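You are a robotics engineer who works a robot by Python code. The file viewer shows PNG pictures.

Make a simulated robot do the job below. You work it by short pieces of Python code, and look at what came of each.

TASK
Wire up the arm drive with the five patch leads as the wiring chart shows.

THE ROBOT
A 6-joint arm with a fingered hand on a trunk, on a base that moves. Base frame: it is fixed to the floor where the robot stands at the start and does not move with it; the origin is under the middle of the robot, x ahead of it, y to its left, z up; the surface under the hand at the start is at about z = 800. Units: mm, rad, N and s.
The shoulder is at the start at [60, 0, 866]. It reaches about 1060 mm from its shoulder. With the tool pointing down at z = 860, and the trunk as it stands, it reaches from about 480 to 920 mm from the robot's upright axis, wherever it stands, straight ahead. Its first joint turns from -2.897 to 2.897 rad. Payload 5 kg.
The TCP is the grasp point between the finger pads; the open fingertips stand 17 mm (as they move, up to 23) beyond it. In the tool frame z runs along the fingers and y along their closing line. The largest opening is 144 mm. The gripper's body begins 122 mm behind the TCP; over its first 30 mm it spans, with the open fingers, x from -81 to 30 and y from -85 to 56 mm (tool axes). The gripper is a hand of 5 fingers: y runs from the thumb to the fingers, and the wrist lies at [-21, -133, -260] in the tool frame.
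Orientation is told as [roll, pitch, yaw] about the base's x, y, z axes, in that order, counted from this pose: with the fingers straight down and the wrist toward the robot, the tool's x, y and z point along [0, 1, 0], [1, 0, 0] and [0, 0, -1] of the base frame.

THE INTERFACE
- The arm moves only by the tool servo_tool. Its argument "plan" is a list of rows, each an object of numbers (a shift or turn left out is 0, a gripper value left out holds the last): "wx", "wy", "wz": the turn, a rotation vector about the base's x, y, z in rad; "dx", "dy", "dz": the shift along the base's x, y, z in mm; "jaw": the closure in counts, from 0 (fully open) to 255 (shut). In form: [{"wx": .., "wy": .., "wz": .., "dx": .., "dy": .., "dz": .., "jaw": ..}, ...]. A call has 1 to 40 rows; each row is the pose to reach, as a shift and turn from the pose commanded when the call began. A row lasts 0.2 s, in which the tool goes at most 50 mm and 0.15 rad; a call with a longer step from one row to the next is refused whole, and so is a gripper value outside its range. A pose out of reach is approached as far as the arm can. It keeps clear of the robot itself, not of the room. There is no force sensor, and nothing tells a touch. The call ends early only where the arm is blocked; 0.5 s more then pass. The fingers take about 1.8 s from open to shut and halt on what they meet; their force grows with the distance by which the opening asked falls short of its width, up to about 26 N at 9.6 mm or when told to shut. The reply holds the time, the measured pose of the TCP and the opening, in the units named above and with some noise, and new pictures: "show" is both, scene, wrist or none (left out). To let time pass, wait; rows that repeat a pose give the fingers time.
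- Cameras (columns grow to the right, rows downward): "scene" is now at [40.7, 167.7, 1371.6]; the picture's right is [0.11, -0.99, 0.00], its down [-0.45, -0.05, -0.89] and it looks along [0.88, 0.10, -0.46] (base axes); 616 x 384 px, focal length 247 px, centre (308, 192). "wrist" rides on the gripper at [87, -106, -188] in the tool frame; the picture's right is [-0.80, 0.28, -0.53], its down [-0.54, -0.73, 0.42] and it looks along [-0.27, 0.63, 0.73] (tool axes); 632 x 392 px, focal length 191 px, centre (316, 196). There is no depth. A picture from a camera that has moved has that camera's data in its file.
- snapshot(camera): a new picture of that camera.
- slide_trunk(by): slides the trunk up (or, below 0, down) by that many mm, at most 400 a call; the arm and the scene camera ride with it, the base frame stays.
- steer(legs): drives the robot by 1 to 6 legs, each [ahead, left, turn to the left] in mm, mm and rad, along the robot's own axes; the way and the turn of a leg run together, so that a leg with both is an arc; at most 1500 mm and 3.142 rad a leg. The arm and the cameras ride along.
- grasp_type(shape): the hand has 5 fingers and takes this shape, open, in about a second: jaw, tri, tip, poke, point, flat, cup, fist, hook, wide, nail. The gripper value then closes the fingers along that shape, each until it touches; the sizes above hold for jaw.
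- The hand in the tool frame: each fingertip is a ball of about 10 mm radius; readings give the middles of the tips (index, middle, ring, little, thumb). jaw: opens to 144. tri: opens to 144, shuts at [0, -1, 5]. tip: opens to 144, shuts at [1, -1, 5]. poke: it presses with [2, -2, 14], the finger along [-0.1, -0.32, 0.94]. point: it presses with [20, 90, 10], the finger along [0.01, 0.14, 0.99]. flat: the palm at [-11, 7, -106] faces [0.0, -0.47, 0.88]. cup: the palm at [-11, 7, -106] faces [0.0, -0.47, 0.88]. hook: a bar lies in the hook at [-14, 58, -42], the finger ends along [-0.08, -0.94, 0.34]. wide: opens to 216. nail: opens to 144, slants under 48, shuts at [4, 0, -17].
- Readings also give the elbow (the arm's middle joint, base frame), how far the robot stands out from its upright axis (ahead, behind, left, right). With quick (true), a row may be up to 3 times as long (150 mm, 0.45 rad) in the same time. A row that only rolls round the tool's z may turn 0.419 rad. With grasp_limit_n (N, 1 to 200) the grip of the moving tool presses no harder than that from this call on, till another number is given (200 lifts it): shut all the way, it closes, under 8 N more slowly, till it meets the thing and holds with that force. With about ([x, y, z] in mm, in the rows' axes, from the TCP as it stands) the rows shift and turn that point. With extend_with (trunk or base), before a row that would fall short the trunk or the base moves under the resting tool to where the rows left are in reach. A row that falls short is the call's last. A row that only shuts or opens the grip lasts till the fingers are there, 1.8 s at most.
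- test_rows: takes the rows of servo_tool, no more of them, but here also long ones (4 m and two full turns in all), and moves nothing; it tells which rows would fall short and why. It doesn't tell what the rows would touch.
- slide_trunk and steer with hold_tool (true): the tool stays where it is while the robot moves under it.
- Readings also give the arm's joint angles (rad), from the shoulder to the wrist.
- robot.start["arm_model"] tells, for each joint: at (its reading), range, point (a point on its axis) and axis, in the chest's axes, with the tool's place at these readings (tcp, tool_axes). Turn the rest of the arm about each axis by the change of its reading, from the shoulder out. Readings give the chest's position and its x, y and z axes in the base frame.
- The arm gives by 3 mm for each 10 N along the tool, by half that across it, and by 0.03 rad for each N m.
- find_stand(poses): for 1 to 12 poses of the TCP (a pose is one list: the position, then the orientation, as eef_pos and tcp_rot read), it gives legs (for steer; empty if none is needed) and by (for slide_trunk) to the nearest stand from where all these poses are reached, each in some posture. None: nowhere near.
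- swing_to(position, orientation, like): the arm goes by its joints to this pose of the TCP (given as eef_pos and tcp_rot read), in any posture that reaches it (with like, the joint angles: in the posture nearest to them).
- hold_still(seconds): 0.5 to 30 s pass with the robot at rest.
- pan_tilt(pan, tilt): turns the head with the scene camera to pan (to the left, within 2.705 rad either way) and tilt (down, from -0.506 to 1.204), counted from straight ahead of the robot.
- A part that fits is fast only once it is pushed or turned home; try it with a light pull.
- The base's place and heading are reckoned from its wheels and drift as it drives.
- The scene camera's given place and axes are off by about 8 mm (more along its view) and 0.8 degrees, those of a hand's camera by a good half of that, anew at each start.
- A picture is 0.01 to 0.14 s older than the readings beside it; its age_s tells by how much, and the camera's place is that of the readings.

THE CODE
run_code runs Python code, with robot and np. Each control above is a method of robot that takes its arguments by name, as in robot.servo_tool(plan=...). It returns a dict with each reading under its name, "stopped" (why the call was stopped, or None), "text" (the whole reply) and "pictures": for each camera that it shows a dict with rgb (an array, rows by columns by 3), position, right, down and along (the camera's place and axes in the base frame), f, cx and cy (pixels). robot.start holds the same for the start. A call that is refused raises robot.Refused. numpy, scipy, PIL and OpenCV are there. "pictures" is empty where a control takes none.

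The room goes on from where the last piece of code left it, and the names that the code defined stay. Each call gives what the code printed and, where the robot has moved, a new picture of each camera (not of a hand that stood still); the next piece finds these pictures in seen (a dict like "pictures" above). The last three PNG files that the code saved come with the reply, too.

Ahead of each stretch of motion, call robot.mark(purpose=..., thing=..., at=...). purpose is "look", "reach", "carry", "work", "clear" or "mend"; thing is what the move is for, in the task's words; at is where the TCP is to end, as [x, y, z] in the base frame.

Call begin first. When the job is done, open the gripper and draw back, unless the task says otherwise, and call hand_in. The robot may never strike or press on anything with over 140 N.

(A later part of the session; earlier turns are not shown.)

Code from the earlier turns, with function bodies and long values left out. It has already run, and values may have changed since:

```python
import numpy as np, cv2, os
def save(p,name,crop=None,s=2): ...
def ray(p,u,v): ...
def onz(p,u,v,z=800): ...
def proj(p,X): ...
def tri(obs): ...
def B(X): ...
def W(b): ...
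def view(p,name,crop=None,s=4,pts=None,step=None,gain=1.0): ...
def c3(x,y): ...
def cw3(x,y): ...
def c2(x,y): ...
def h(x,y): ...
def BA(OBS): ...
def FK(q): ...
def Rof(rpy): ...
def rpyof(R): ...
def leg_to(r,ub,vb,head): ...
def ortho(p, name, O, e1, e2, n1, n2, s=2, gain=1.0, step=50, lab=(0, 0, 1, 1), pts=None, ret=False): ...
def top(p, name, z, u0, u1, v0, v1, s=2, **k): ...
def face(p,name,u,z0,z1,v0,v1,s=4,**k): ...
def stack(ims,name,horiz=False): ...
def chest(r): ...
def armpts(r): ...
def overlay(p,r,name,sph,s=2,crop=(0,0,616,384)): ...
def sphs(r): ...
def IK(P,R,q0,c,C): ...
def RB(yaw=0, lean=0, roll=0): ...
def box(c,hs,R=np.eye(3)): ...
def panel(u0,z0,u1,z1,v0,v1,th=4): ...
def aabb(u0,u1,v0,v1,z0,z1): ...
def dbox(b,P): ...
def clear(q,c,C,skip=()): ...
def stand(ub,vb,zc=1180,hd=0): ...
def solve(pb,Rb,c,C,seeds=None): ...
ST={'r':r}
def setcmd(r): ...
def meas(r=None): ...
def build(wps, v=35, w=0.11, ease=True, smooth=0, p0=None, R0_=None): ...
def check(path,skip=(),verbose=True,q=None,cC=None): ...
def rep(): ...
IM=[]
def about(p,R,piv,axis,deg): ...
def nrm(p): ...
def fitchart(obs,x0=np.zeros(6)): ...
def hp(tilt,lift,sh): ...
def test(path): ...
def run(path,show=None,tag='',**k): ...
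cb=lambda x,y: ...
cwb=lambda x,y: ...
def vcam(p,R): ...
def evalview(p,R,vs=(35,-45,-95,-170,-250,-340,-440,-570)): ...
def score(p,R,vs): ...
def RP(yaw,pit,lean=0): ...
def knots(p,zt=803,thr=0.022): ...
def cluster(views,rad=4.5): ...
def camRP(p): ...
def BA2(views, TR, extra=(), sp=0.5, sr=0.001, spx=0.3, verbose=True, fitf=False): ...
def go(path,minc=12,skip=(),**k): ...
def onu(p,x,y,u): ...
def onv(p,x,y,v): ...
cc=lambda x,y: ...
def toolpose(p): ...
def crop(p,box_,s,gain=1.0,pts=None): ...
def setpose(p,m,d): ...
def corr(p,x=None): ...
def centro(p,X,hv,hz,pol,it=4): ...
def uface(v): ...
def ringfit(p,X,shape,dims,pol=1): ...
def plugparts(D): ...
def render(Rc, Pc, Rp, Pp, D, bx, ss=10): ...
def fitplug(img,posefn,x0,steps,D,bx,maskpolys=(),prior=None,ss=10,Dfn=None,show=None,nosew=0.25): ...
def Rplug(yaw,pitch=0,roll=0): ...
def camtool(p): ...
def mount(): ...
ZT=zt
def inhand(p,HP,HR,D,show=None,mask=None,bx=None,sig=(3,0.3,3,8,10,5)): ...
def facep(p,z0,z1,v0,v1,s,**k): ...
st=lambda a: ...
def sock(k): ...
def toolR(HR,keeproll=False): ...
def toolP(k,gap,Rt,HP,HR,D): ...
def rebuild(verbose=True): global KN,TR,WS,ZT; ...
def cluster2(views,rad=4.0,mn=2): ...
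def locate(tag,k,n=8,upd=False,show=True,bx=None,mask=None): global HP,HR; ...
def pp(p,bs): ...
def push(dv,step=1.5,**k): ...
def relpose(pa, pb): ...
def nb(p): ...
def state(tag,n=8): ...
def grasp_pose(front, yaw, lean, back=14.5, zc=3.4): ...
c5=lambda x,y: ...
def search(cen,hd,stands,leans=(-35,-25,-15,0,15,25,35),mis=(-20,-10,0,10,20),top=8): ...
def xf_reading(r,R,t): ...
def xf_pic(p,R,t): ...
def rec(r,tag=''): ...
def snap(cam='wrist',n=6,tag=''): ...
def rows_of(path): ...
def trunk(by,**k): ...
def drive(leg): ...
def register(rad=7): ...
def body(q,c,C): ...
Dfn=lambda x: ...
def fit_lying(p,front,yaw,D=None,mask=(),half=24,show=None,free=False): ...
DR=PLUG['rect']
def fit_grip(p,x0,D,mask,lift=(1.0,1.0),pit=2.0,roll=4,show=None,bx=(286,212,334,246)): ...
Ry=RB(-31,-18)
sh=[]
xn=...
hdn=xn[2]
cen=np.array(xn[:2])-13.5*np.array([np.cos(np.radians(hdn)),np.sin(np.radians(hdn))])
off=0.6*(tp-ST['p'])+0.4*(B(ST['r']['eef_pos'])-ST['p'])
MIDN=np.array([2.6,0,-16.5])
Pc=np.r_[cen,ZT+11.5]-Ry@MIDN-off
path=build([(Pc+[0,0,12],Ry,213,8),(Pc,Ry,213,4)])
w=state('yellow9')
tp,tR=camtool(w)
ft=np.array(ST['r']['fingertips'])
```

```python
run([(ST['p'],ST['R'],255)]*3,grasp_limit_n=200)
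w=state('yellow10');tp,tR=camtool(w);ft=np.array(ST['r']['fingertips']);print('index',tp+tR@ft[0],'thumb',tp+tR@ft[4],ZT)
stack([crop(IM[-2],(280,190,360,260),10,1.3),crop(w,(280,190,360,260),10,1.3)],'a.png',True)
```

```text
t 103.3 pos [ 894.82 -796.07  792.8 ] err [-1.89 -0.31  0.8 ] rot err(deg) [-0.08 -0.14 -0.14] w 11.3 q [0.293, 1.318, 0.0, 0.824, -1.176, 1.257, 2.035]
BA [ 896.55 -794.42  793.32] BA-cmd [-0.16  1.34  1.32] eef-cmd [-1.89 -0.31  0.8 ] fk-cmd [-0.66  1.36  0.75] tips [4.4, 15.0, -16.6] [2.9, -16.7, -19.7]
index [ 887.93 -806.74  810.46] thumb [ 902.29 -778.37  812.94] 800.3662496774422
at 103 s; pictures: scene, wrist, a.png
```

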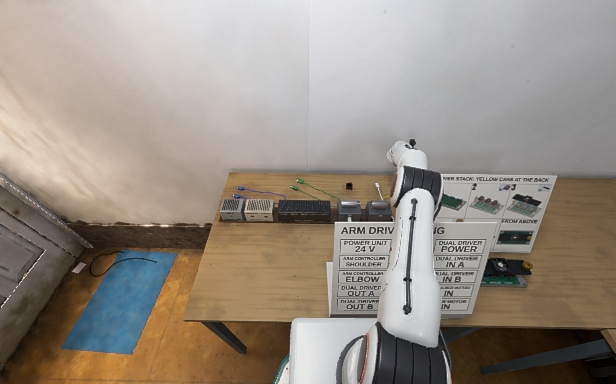

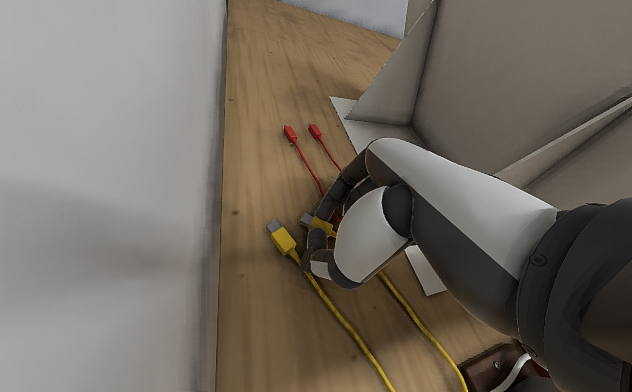

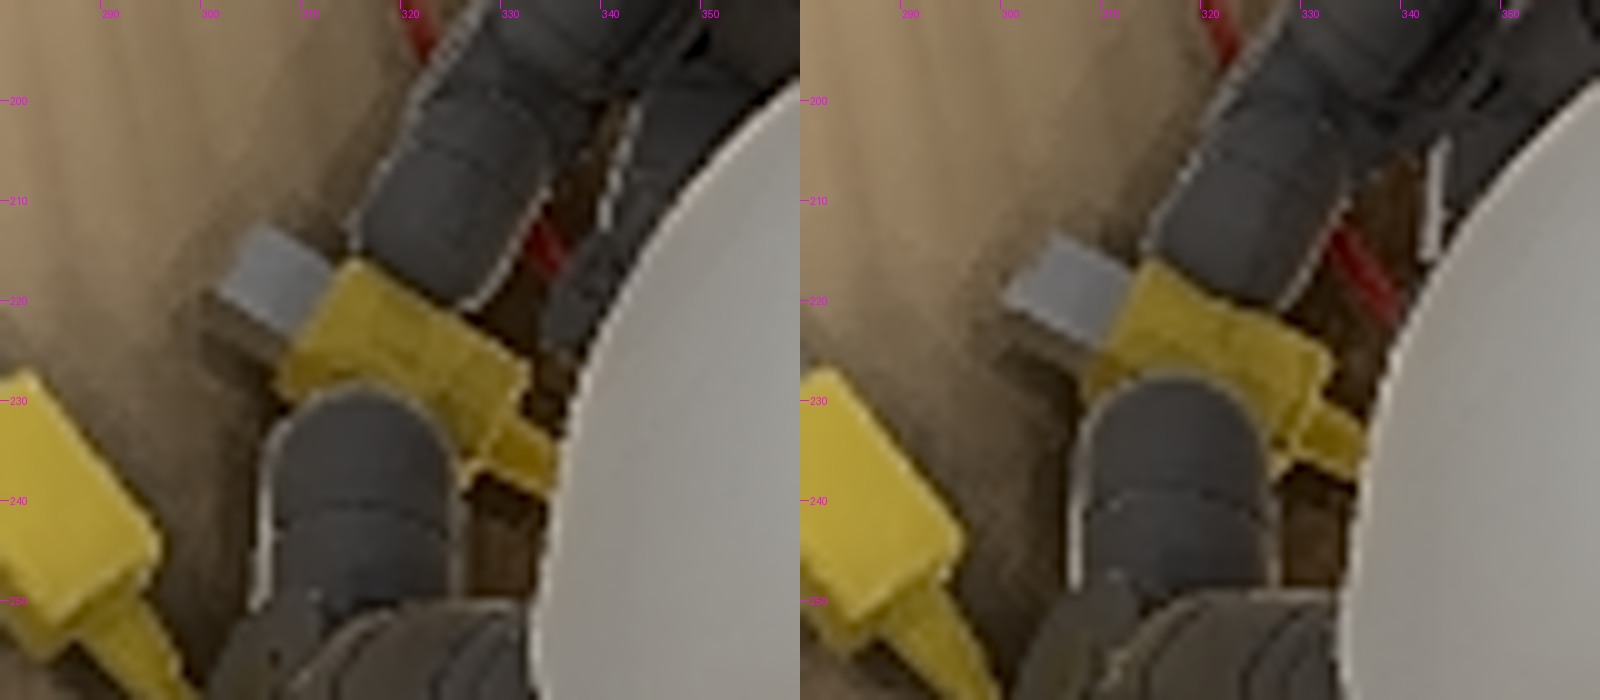

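```python
MN=[[(313.5,214),(316,216.5),(320,220),(324,221.2),(327.5,221.5),(335,208),(335,195),(318,200)],[(306.5,250),(307,236),(309,231),(313,227.5),(318,226.3),(323,228),(327,233),(328.5,238),(328.5,250)],[(334,250),(336,232),(340,220),(360,220),(360,250)]]
BXN=(294,206,342,244)
sh=[];HP,HR=fit_grip(w,[903,-802,-42],DR,MN,lift=(0.8,1.0),show=sh,bx=BXN);fit_grip(w,[903,-802,-42],DR,MN,lift=(1,5),pit=6,roll=10,show=sh,bx=BXN)
wg=w
robot.mark(purpose='carry',thing='yellow lead, first plug',at=W([690,-222,850]).tolist())
p0=ST['p'].copy()
path=build([(p0+[0,0,16],ST['R'],255,8),(p0+[-22,35,65],ST['R'],255,20)],smooth=1)
go(path,skip=('plat','foot2'))
w=state('yellow11')
inhand(w,HP,HR,DR,sh,MN,BXN,sig=(1.5,0.5,1.5,8,10,5));stack(sh,'a.png')
```

```text
[ 904.2  -799.42  -37.99    2.27    2.52   -1.05] [0.32 0.31 0.75 0.6  1.1  1.24] e 5.6 
HP [ 13.28   0.32 -11.16] centre [  1.21  -1.22 -15.73] axis [0.93 0.12 0.35]
[ 903.82 -799.85  -40.53    2.26    6.29   -1.78] [0.11 0.17 0.4  0.19 0.35 1.59] e 5.5 
HP [ 12.92   0.89 -10.37] centre [  1.25  -1.21 -15.71] axis [0.9  0.16 0.41]
rows 7 maxdq 0.07 qend [ 0.25  1.09  0.    1.1  -1.18  1.25  2.09] bad [] {'wall': (15, 'cam', 0), 'gus2a': (27, 'hand', 0), 'chart': (39, 'upper', 0), 'gus2a2': (39, 'hand', 4), 'chart2': (54, 'fore', 0)}
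t 105.2 pos [ 874.   -760.39  855.7 ] err [-0.71  0.36 -1.3 ] rot err(deg) [-0.18 -0.08 -0.14] w 10.4 q [0.253, 1.084, 0.0, 1.108, -1.185, 1.246, 2.107]
BA [ 874.02 -759.51  856.28] BA-cmd [-0.69  1.24 -0.72] eef-cmd [-0.71  0.36 -1.3 ] fk-cmd [-1.49  1.04 -1.88] tips [5.1, 15.1, -15.4] [2.5, -16.9, -17.9]
inhand d [-0.22  0.05  1.91  8.85 -3.6   2.14] sd [0.25 0.29 0.41 0.72 1.   2.67] e 3.9 tip [24.85 -2.08 -6.42]
at 105 s; pictures: scene, wrist, a.png
```

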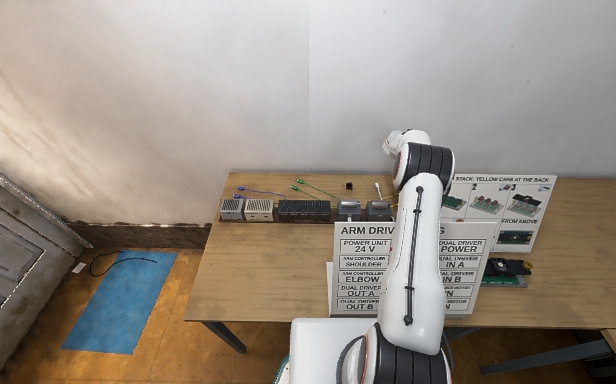

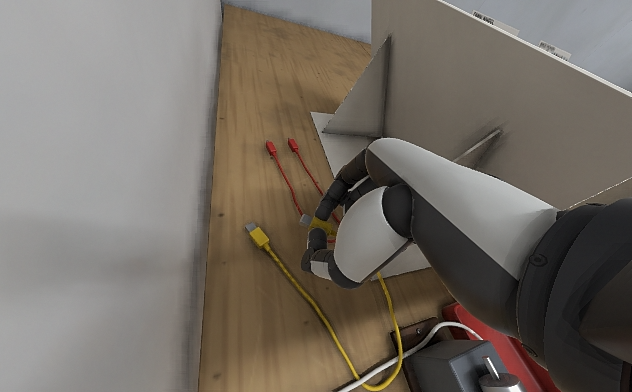

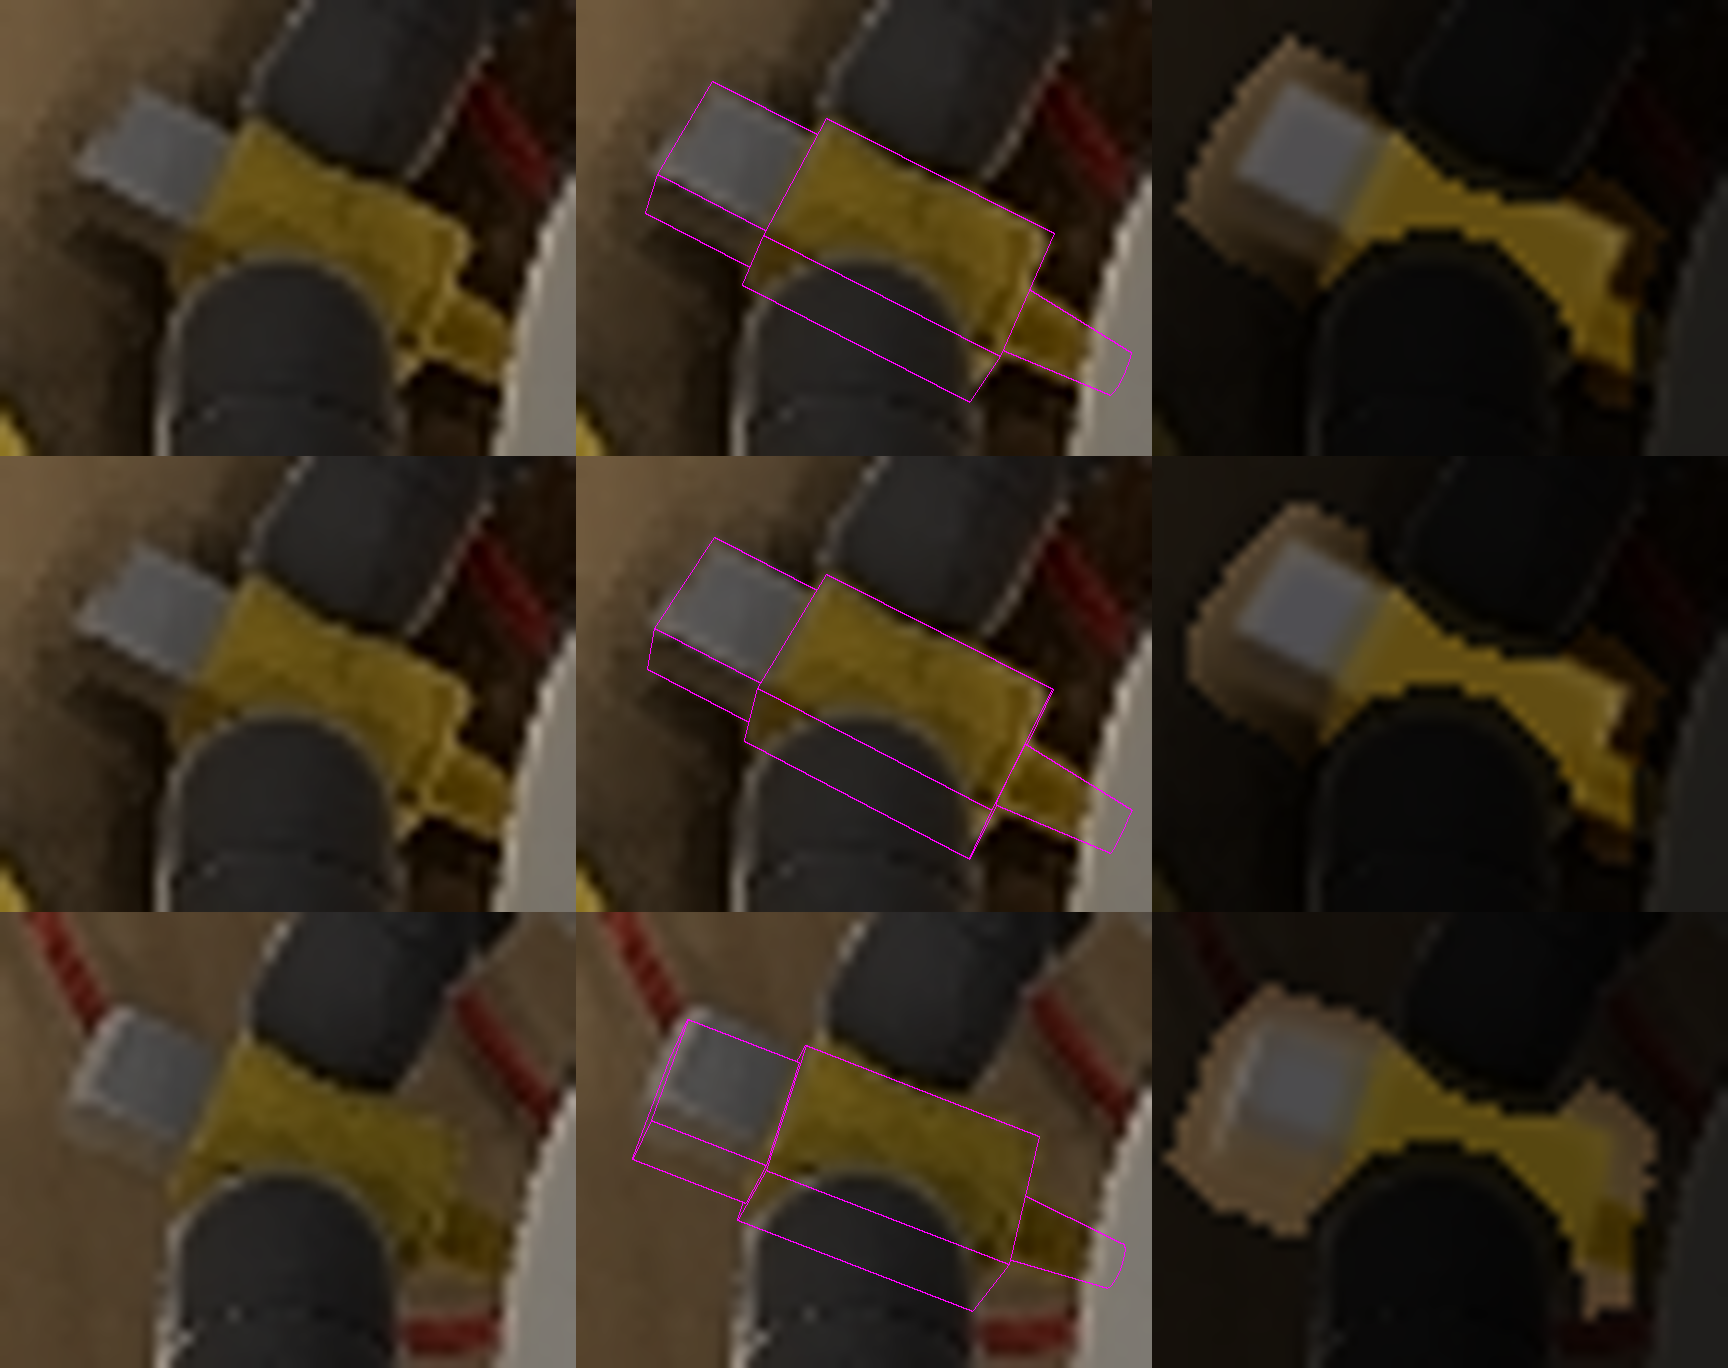

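```python
def inhand2(p,HP,HR,D,mask,bx,starts=((0,0,0),),sig=(2,0.6,2,8,20,8),show=None,c0=None):
    Rc,Pc=mount();c0=HP-HR[:,0]*13 if c0 is None else c0;out=[]
    def pf(x):
        R=HR@Rplug(*x[3:]);return Rc,Pc,R,c0+x[:3]+R[:,0]*13
    for s0 in starts:
        x,sd,e=fitplug(p['rgb'],pf,np.r_[0,0,0,s0],[.25,.25,.25,1,1,2],D,bx,mask,prior=(np.zeros(6),sig),show=show,nosew=1 if 'nw' in D else .4)
        _,_,R,P=pf(x);a=R[:,0];print('x',x,'sd',sd,'e %.2f'%e,'\n   centre',P-a*13,'tip',P+a*D['nl'],'side %.1f lean %.1f roll %.1f'%(np.degrees(np.arcsin(a[1])),-np.degrees(np.arctan2(a[2],a[0])),np.degrees(np.arcsin(R[2,1]))));out.append((e,P,R))
    return min(out,key=lambda a:a[0])[1:]
MN=[[(313.5,213),(316,216),(320,219.8),(324,221.2),(327.5,221.5),(335,208),(335,195),(318,200)],[(306.5,250),(307,236),(309,231),(313,227.5),(318,226.8),(323,228.5),(327,233),(328.5,238),(328.5,250)],[(334,250),(336,232),(340,220),(360,220),(360,250)]]
sh=[];P2,R2=inhand2(w,HP,HR,DR,MN+[[(294,206),(302,206),(304,213.5),(301,217),(294,217)]],BXN,starts=((7,-5,0),(7,-15,0),(5,-25,0)),show=sh);stack(sh,'a.png')
view(w,'b.png',(220,130,520,392),s=4,gain=1.3)
```

```text
x [ 0.45 -0.01  0.52  7.17 -6.81  4.52] sd [0.16 0.25 0.37 0.74 1.09 2.99] e 4.51 
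   centre [  1.66  -1.23 -15.21] tip [25.91 -1.42 -9.16] side -0.4 lean -14.0 roll -3.8
x [-0.08  0.93  1.75  8.93 -9.57 -0.38] sd [0.23 0.28 0.35 0.63 0.98 2.42] e 4.51 
   centre [  1.13  -0.29 -13.98] tip [25.63 -1.26 -9.1 ] side -2.2 lean -11.3 roll 0.3
x [ -0.53   0.45  -0.62   9.01 -15.43   9.87] sd [0.25 0.26 0.36 0.67 1.04 1.25] e 4.95 
   centre [  0.68  -0.77 -16.35] tip [ 25.55  -1.78 -14.  ] side -2.3 lean -5.4 roll -9.9
at 105 s; pictures: a.png, b.png
```

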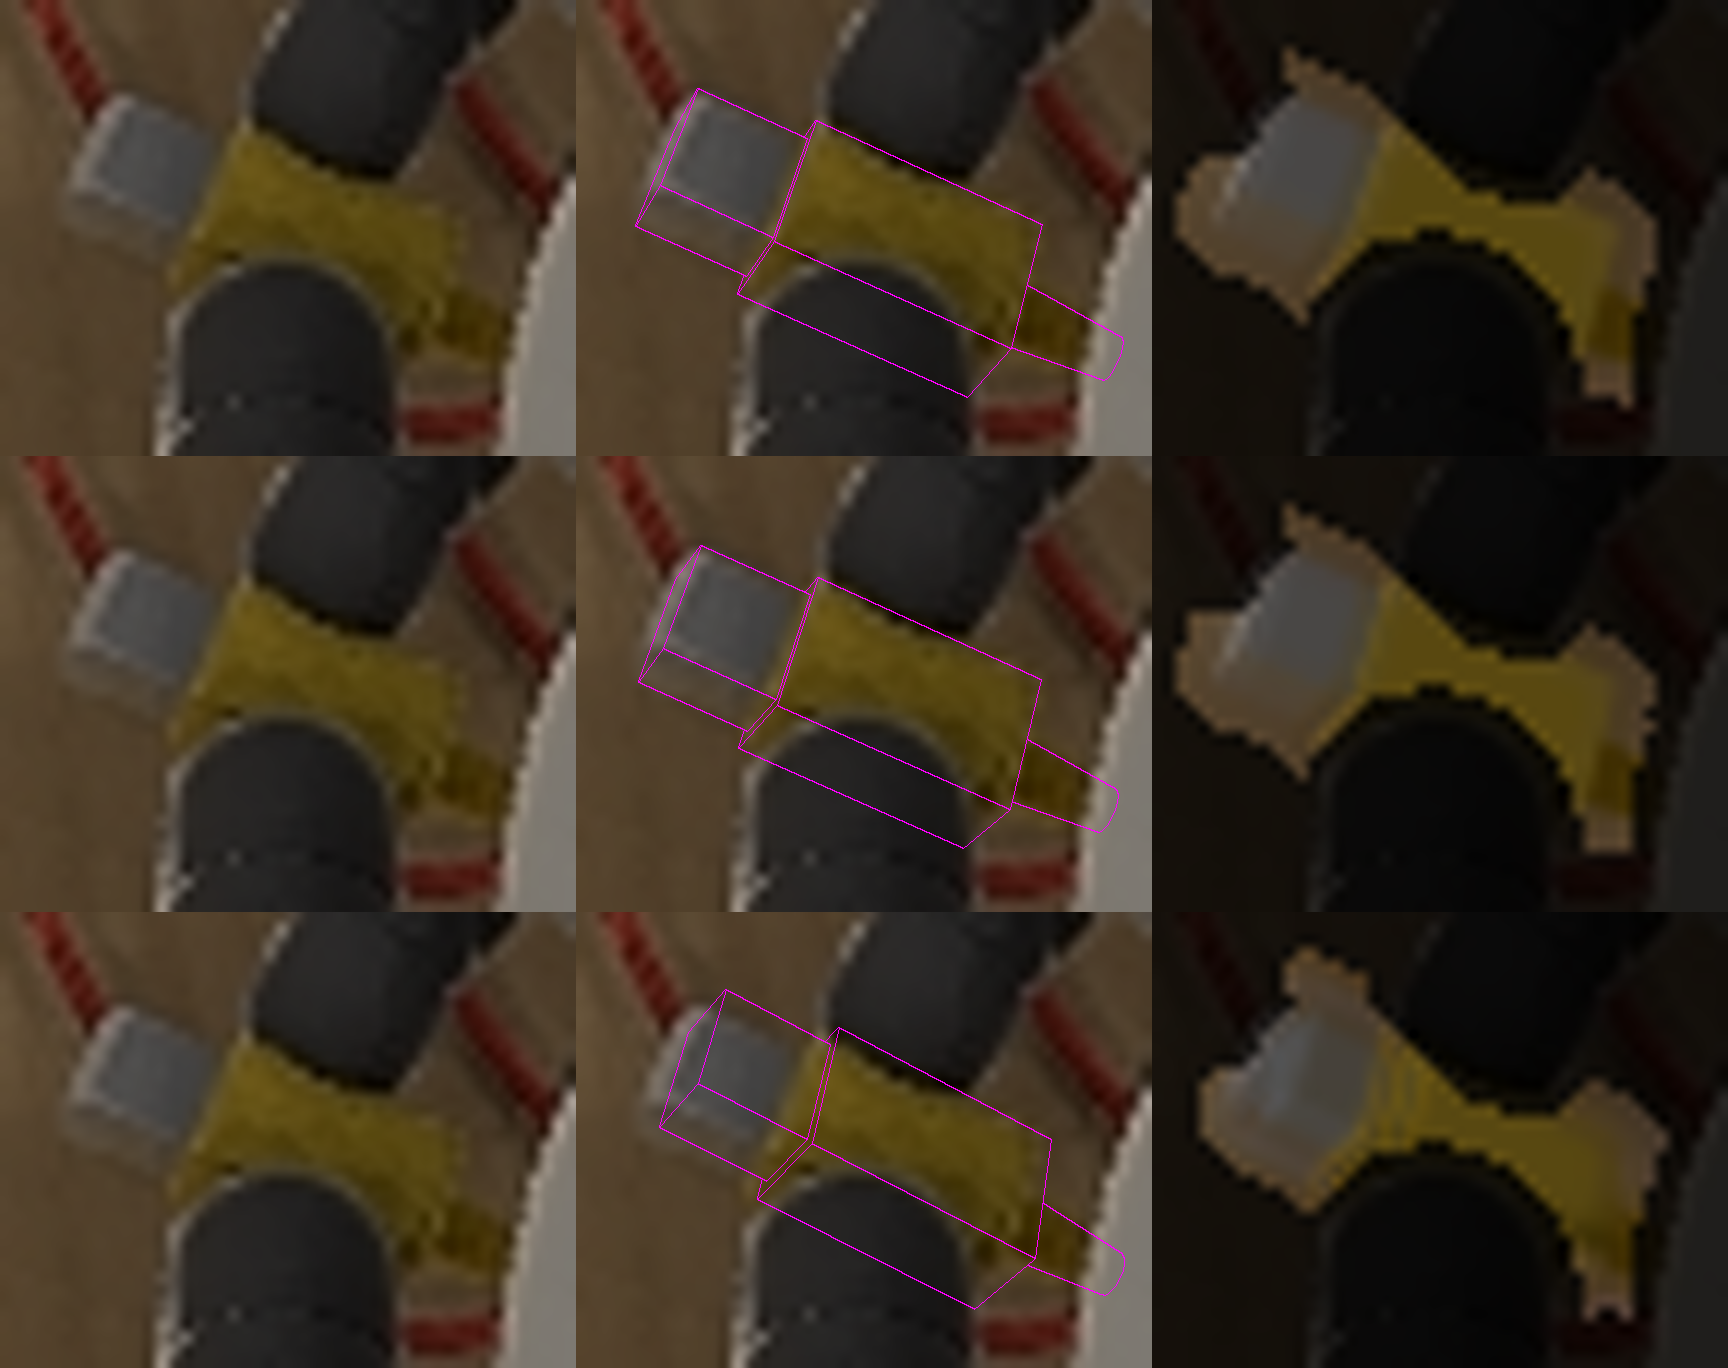

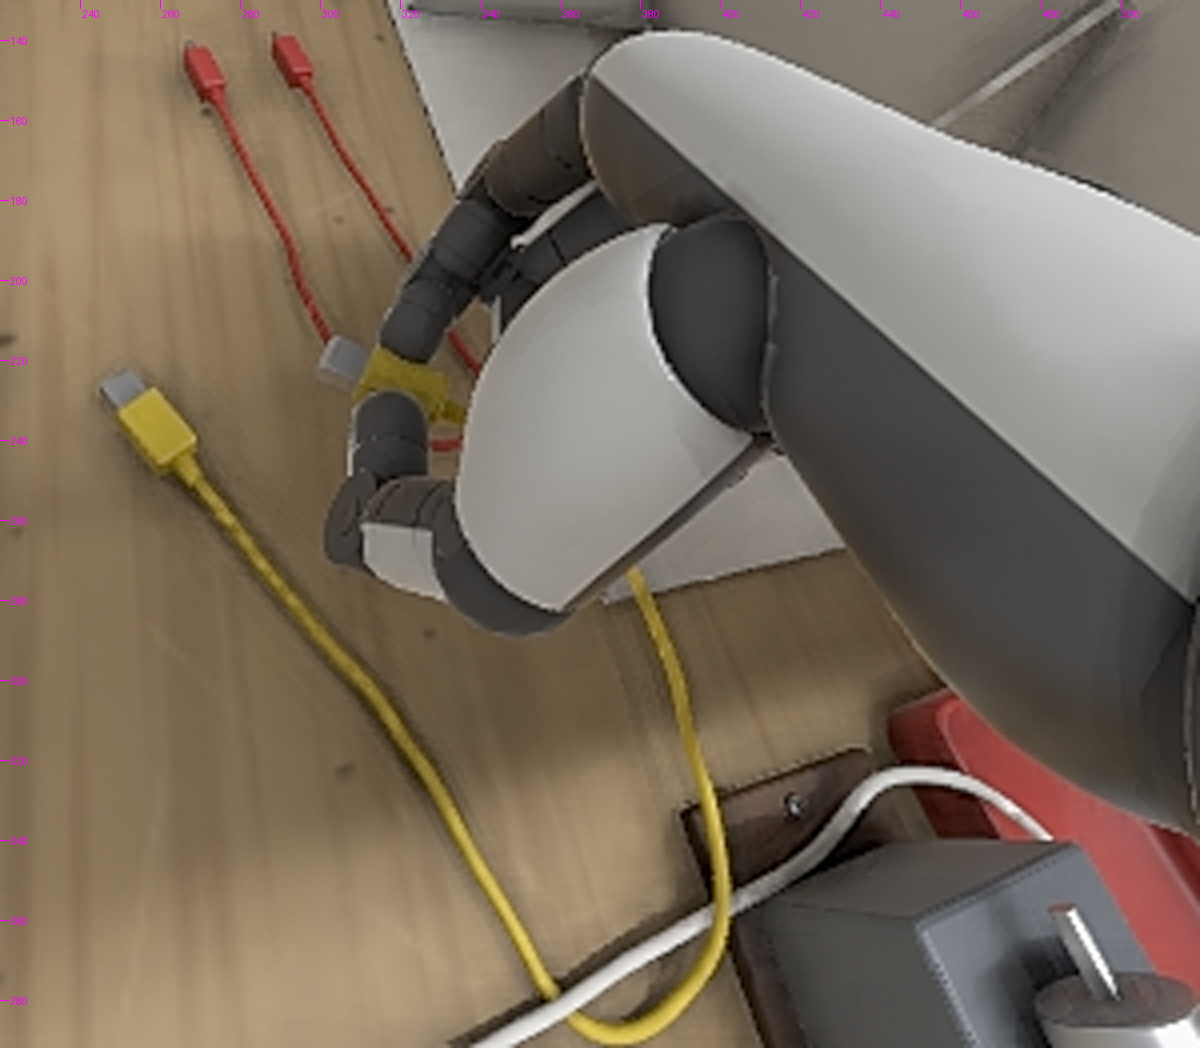

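```python
HP,HR=P2,R2
path=build([([862,-640,940],RB(-31,-22),255,30),([850,-480,1060],RB(-30,-30),255,32),([825,-380,1190],RB(-28,-38),255,28)],smooth=2)
go(path,skip=('plat','foot2'))
w=snap('wrist',6,'yellow12');view(w,'a.png',(150,100,560,392),s=3,gain=1.3)
s=snap('scene',6,'y12');view(s,'b.png',(260,60,460,260),s=5,gain=1.1)
```

```text
rows 19 maxdq 0.06 qend [-0.42  0.47  0.    1.41 -1.46  1.88  2.27] bad [] {'wall': (39, 'cam', 0), 'gus2a': (45, 'hand', 0), 'gus2a2': (55, 'hand', 0), 'chart2': (49, 'hand', 3), 'motc': (68, 'hand', 4)}
t 110.1 pos [ 822.65 -380.01 1189.2 ] err [-2.35 -0.01 -0.8 ] rot err(deg) [-0.43  0.05  0.07] w 10.2 q [-0.421, 0.464, 0.0, 1.426, -1.463, 1.878, 2.279]
at 111 s; pictures: scene, wrist, a.png, b.png
```

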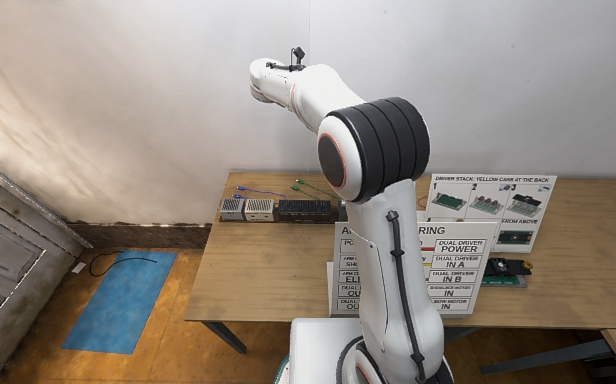

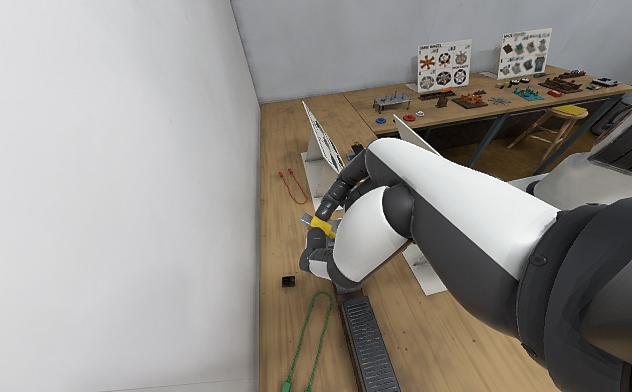

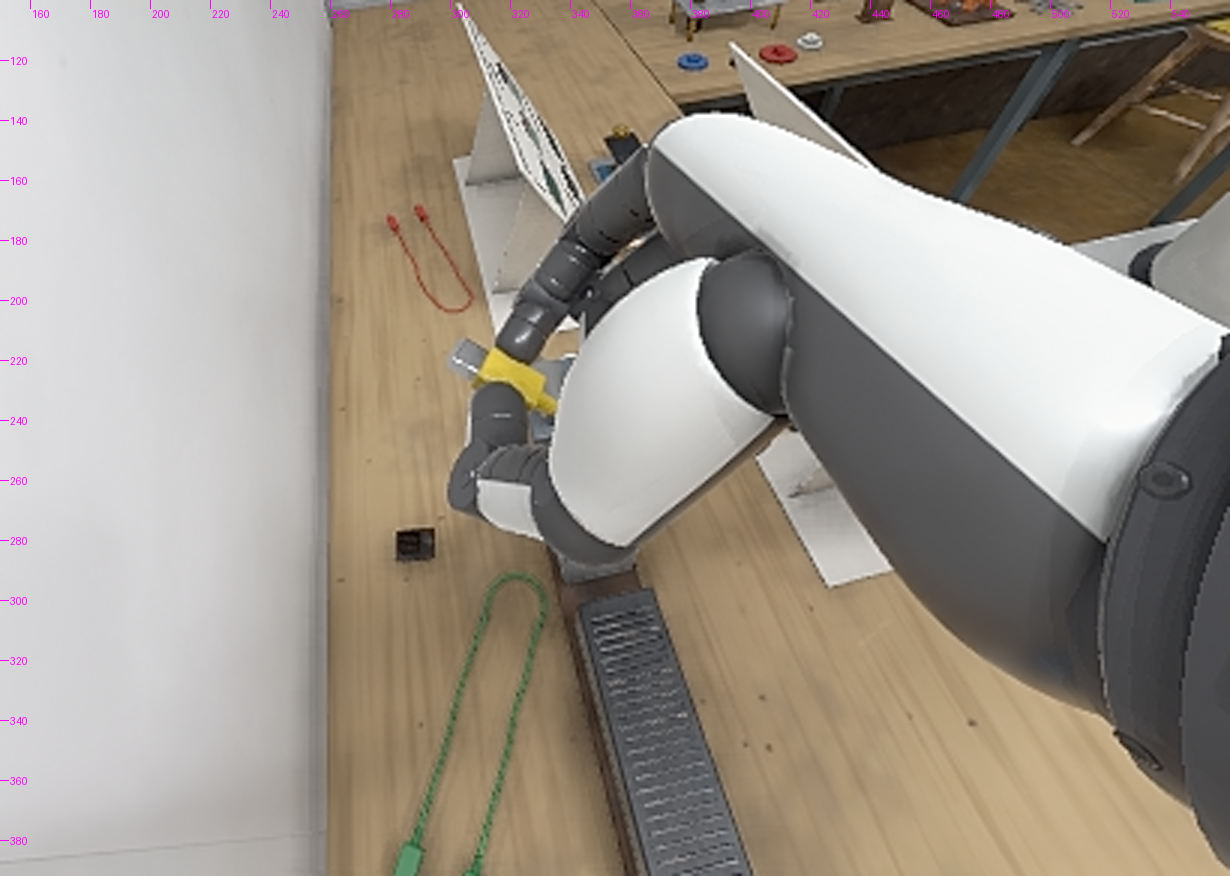

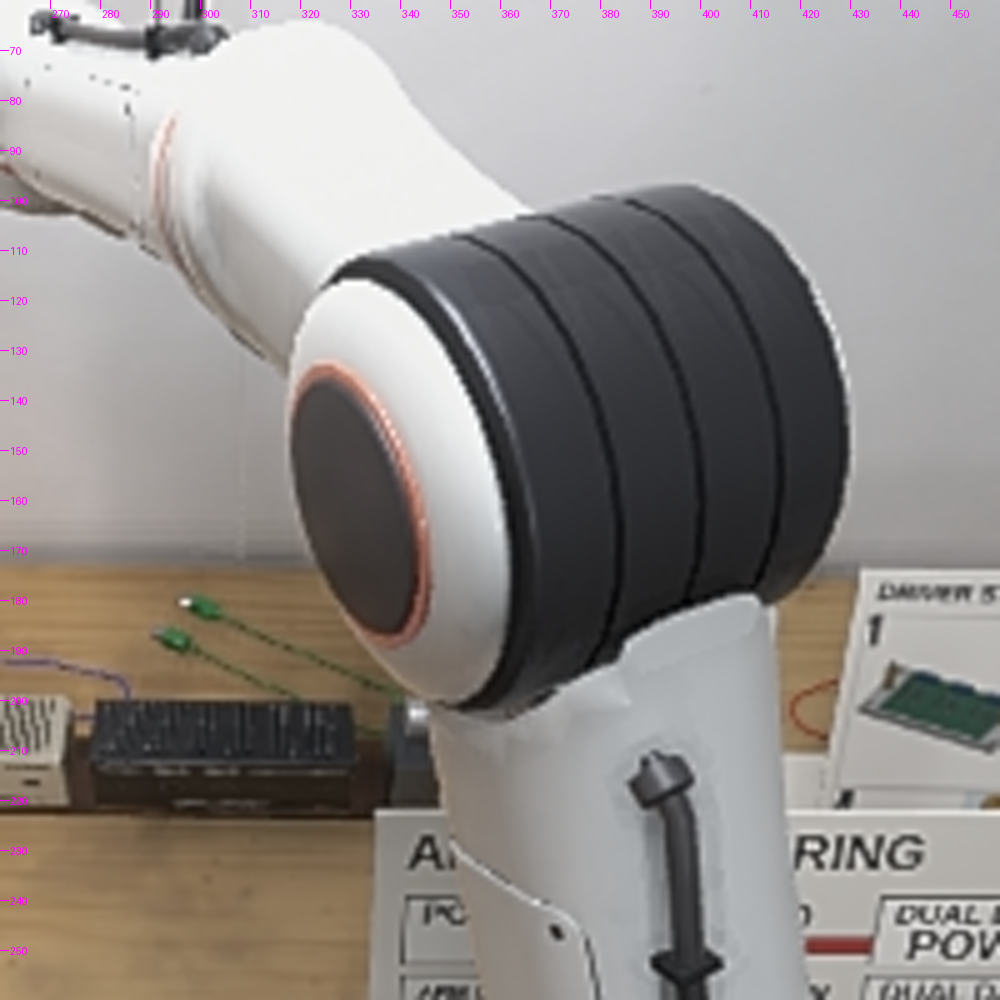

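```python
pts=pp(w,[(940,-596,806),(850,-610,802),(750,-625,802),(750,-560,892),(750,-440,892),(690,-441,842)]);print(np.round(pts))
stack([crop(w,(270,195,380,300),9,1.3,pts=pts),crop(s,(395,170,445,230),14,1.1)],'a.png',True)
```

```text
[[278. 245.]
 [303. 237.]
 [329. 228.]
 [334. 229.]
 [346. 266.]
 [365. 269.]]
at 111 s; pictures: a.png
```

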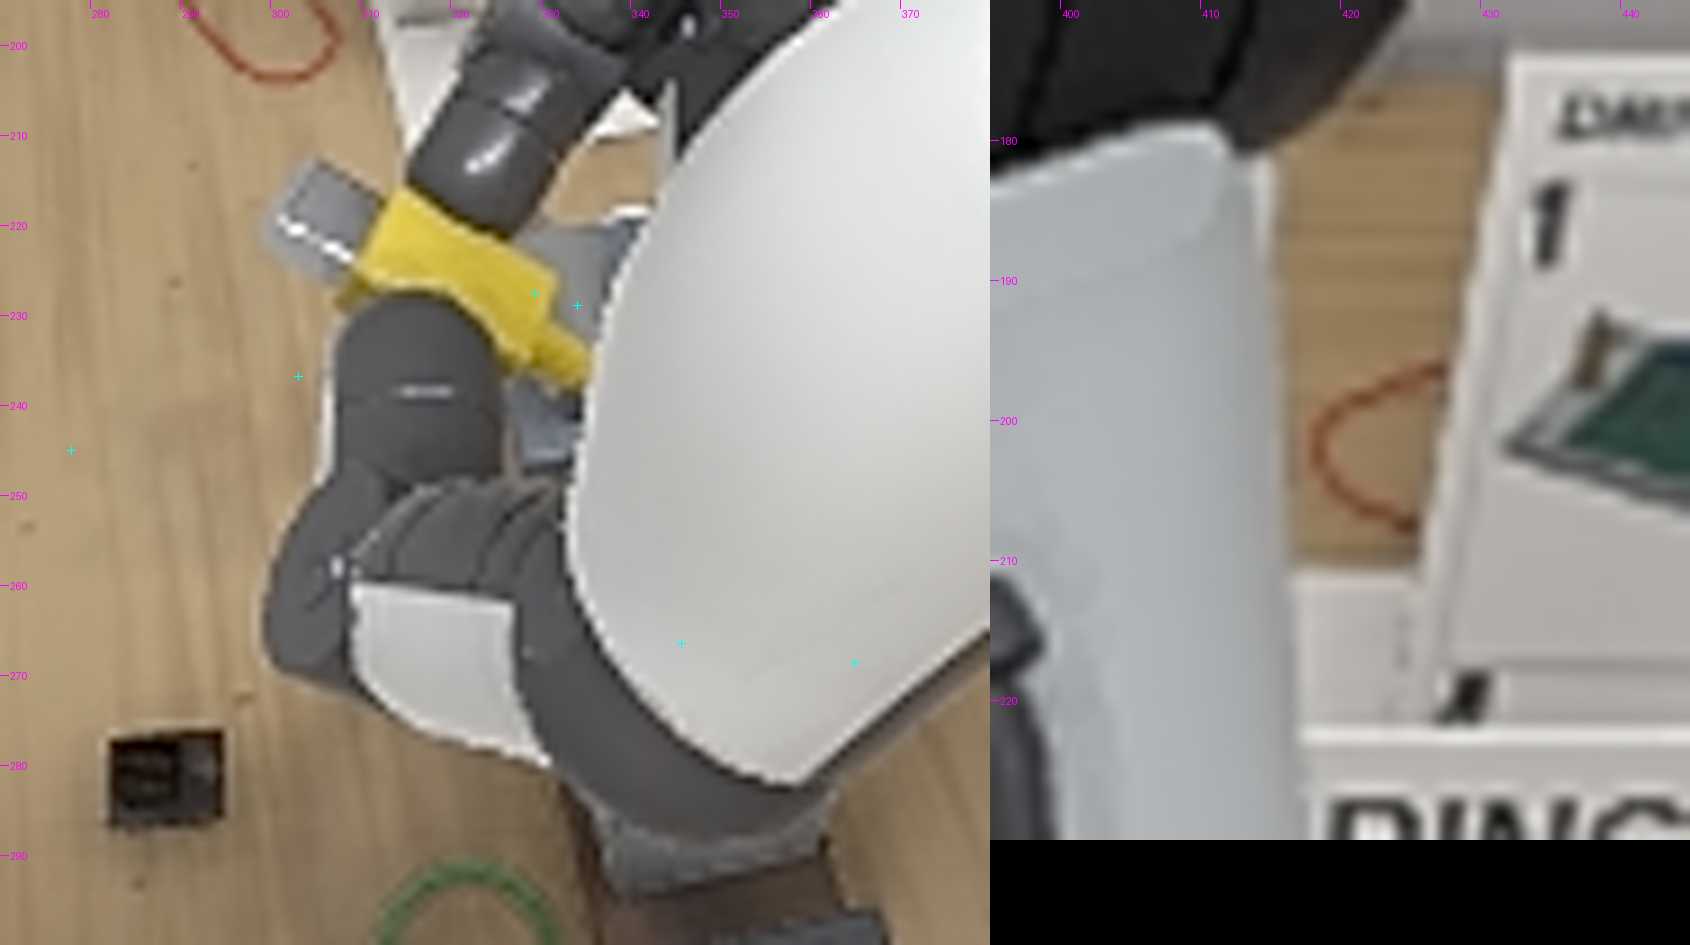

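```python
sh=[];P2,R2=inhand2(w,HP,HR,DR,MN,BXN,starts=((0,0,0),(-3,5,0)),show=sh)
path=build([([815,-370,1260],RB(-22,-18),255,20)],smooth=0)
go(path,skip=('plat','foot2'))
w=snap('wrist',6,'yellow13');view(w,'a.png',(180,130,460,392),s=4,gain=1.2)
stack(sh,'b.png')
```

```text
x [ 0.25  0.61  1.86 -5.22 -0.78 -2.97] sd [0.16 0.22 0.29 0.52 0.77 1.06] e 5.58 
   centre [  1.91  -0.61 -13.35] tip [26.12  1.49 -7.5 ] side 4.8 lean -13.6 roll 0.4
x [ 0.37  0.32  1.52 -5.75 -0.17 -1.67] sd [0.18 0.28 0.41 0.39 0.42 1.1 ] e 5.56 
   centre [  2.02  -0.91 -13.69] tip [26.15  1.41 -7.58] side 5.3 lean -14.2 roll -0.8
rows 6 maxdq 0.18 qend [-0.35  0.53  0.    1.03 -1.5   2.27  1.51] bad [] {}
t 113.3 pos [ 812.99 -370.87 1260.2 ] err [-2.01 -0.87  0.2 ] rot err(deg) [-0.34  0.08  0.14] w 10.1 q [-0.349, 0.525, 0.0, 1.042, -1.497, 2.264, 1.518]
at 114 s; pictures: scene, wrist, a.png, b.png
```

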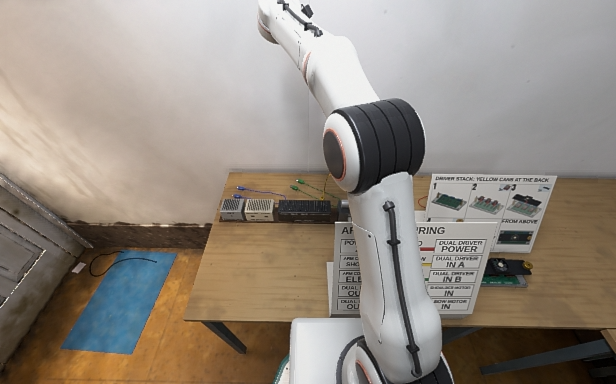

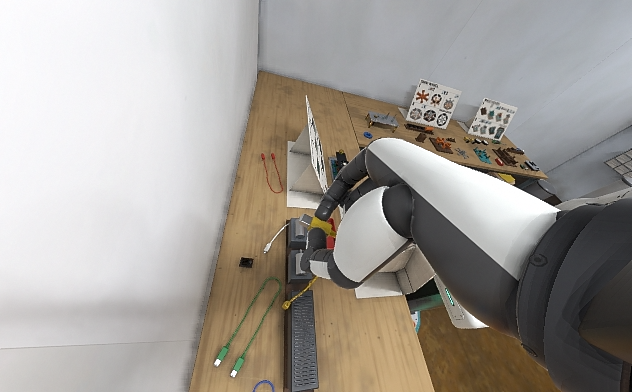

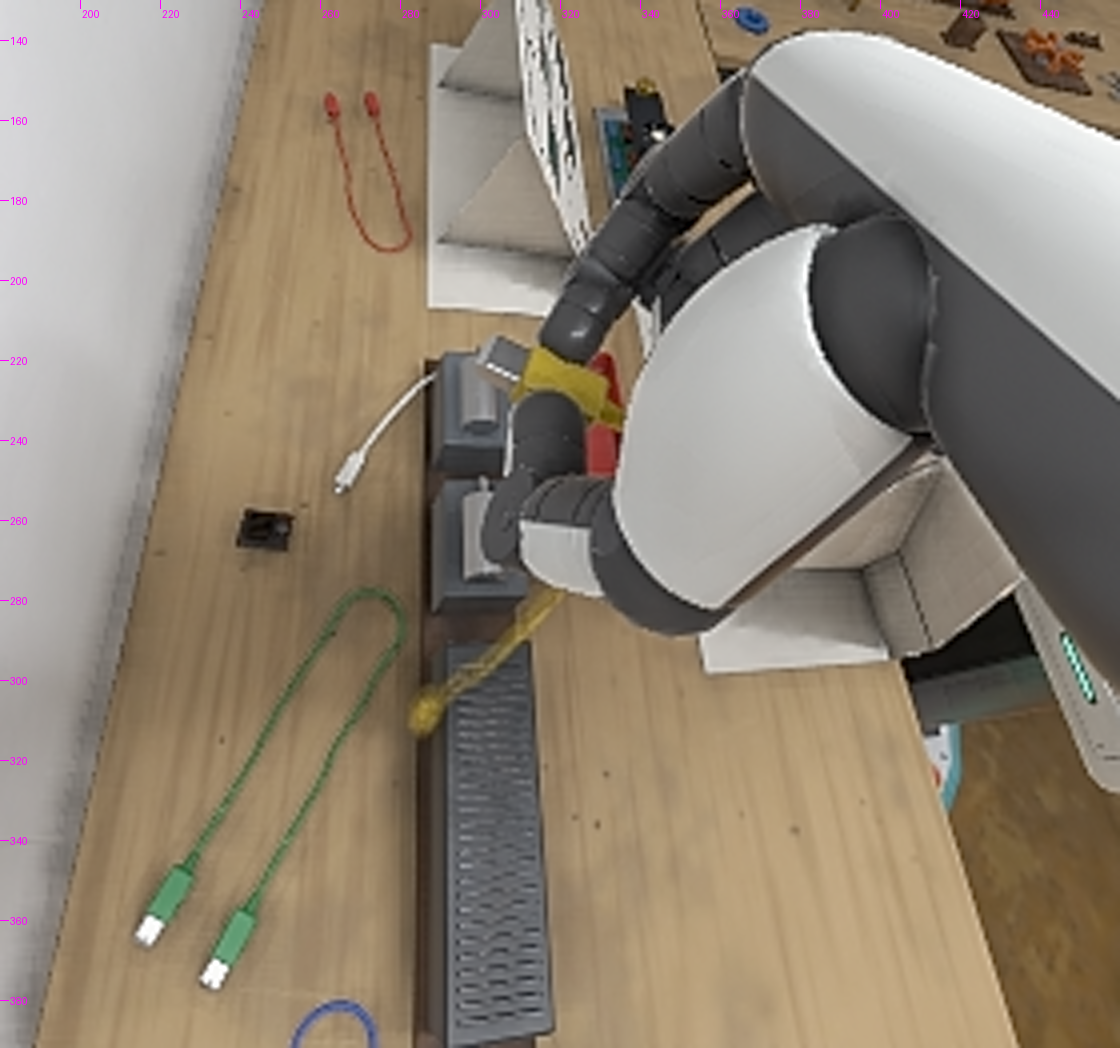

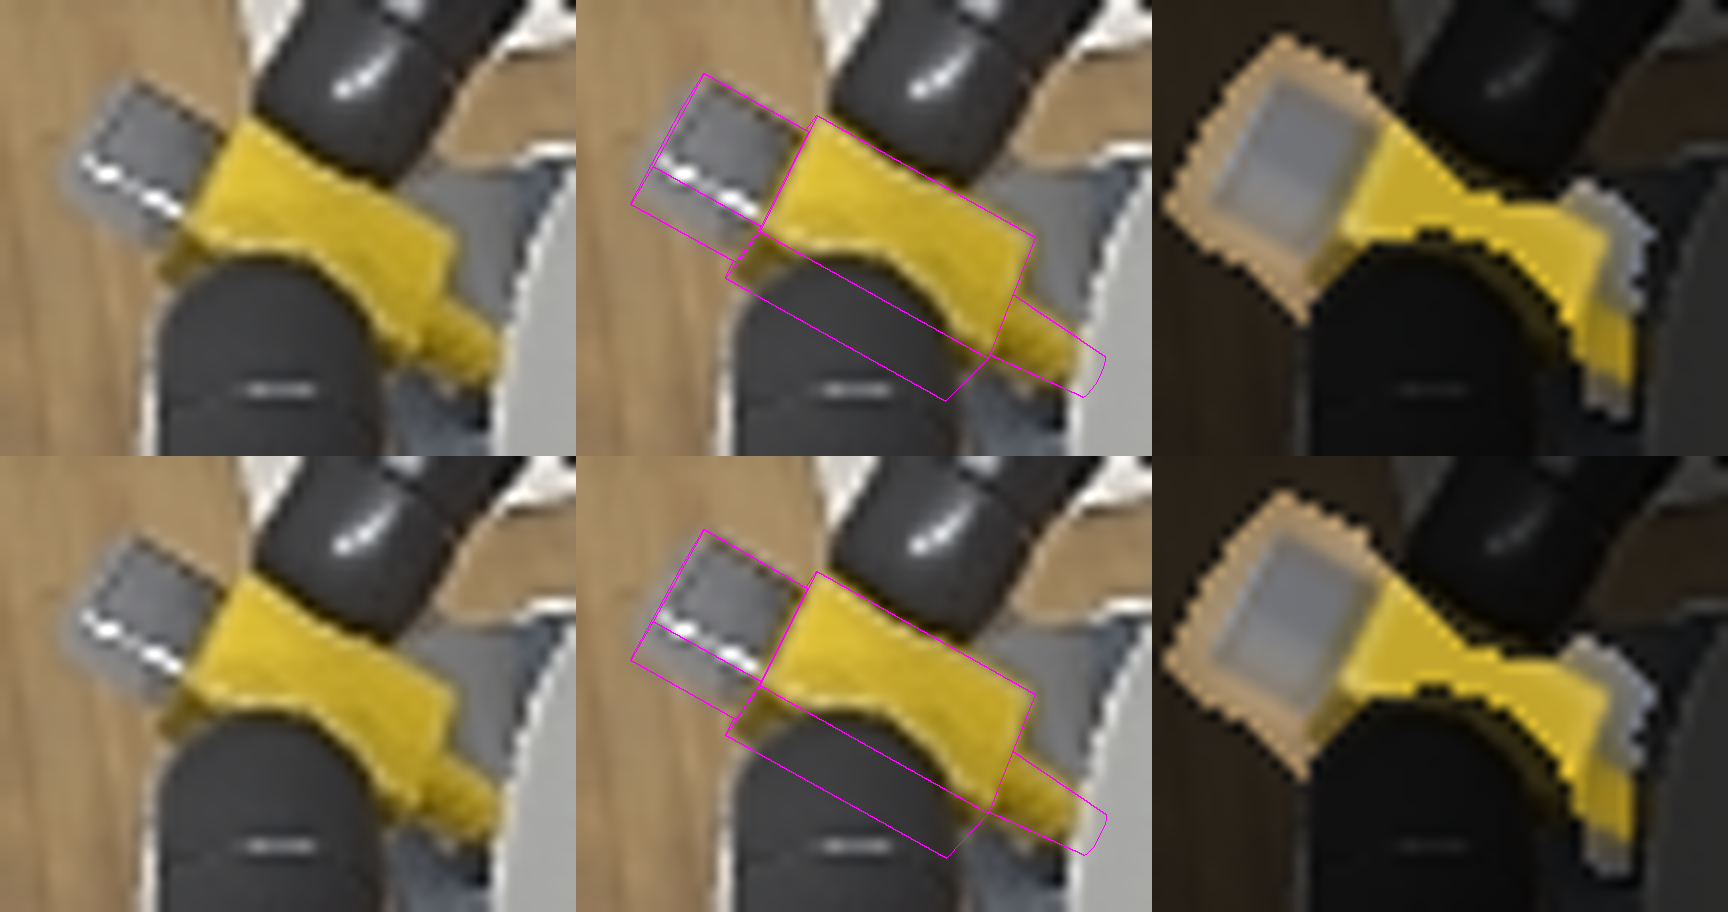

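```python
w=snap('wrist',1,'yellow13b');IM.pop();s=snap('scene',1,'y13')
stack([crop(w,(260,270,340,340),10,1.2),crop(s,(295,150,365,220),10,1.2)],'a.png',True)
for z in (860,900,950,1000): print(z,B(onz(corr(w),286,308,z)))
print(np.round(pp(s,[(790,-350,z) for z in (800,850,900,950,1000)])))
```

```text
860 [ 792.28 -326.1   860.  ]
900 [ 798.   -322.16  900.  ]
950 [ 805.13 -317.23  950.  ]
1000 [ 812.27 -312.3  1000.  ]
[[326. 207.]
 [327. 200.]
 [328. 192.]
 [328. 184.]
 [329. 175.]]
at 115 s; pictures: a.png
```

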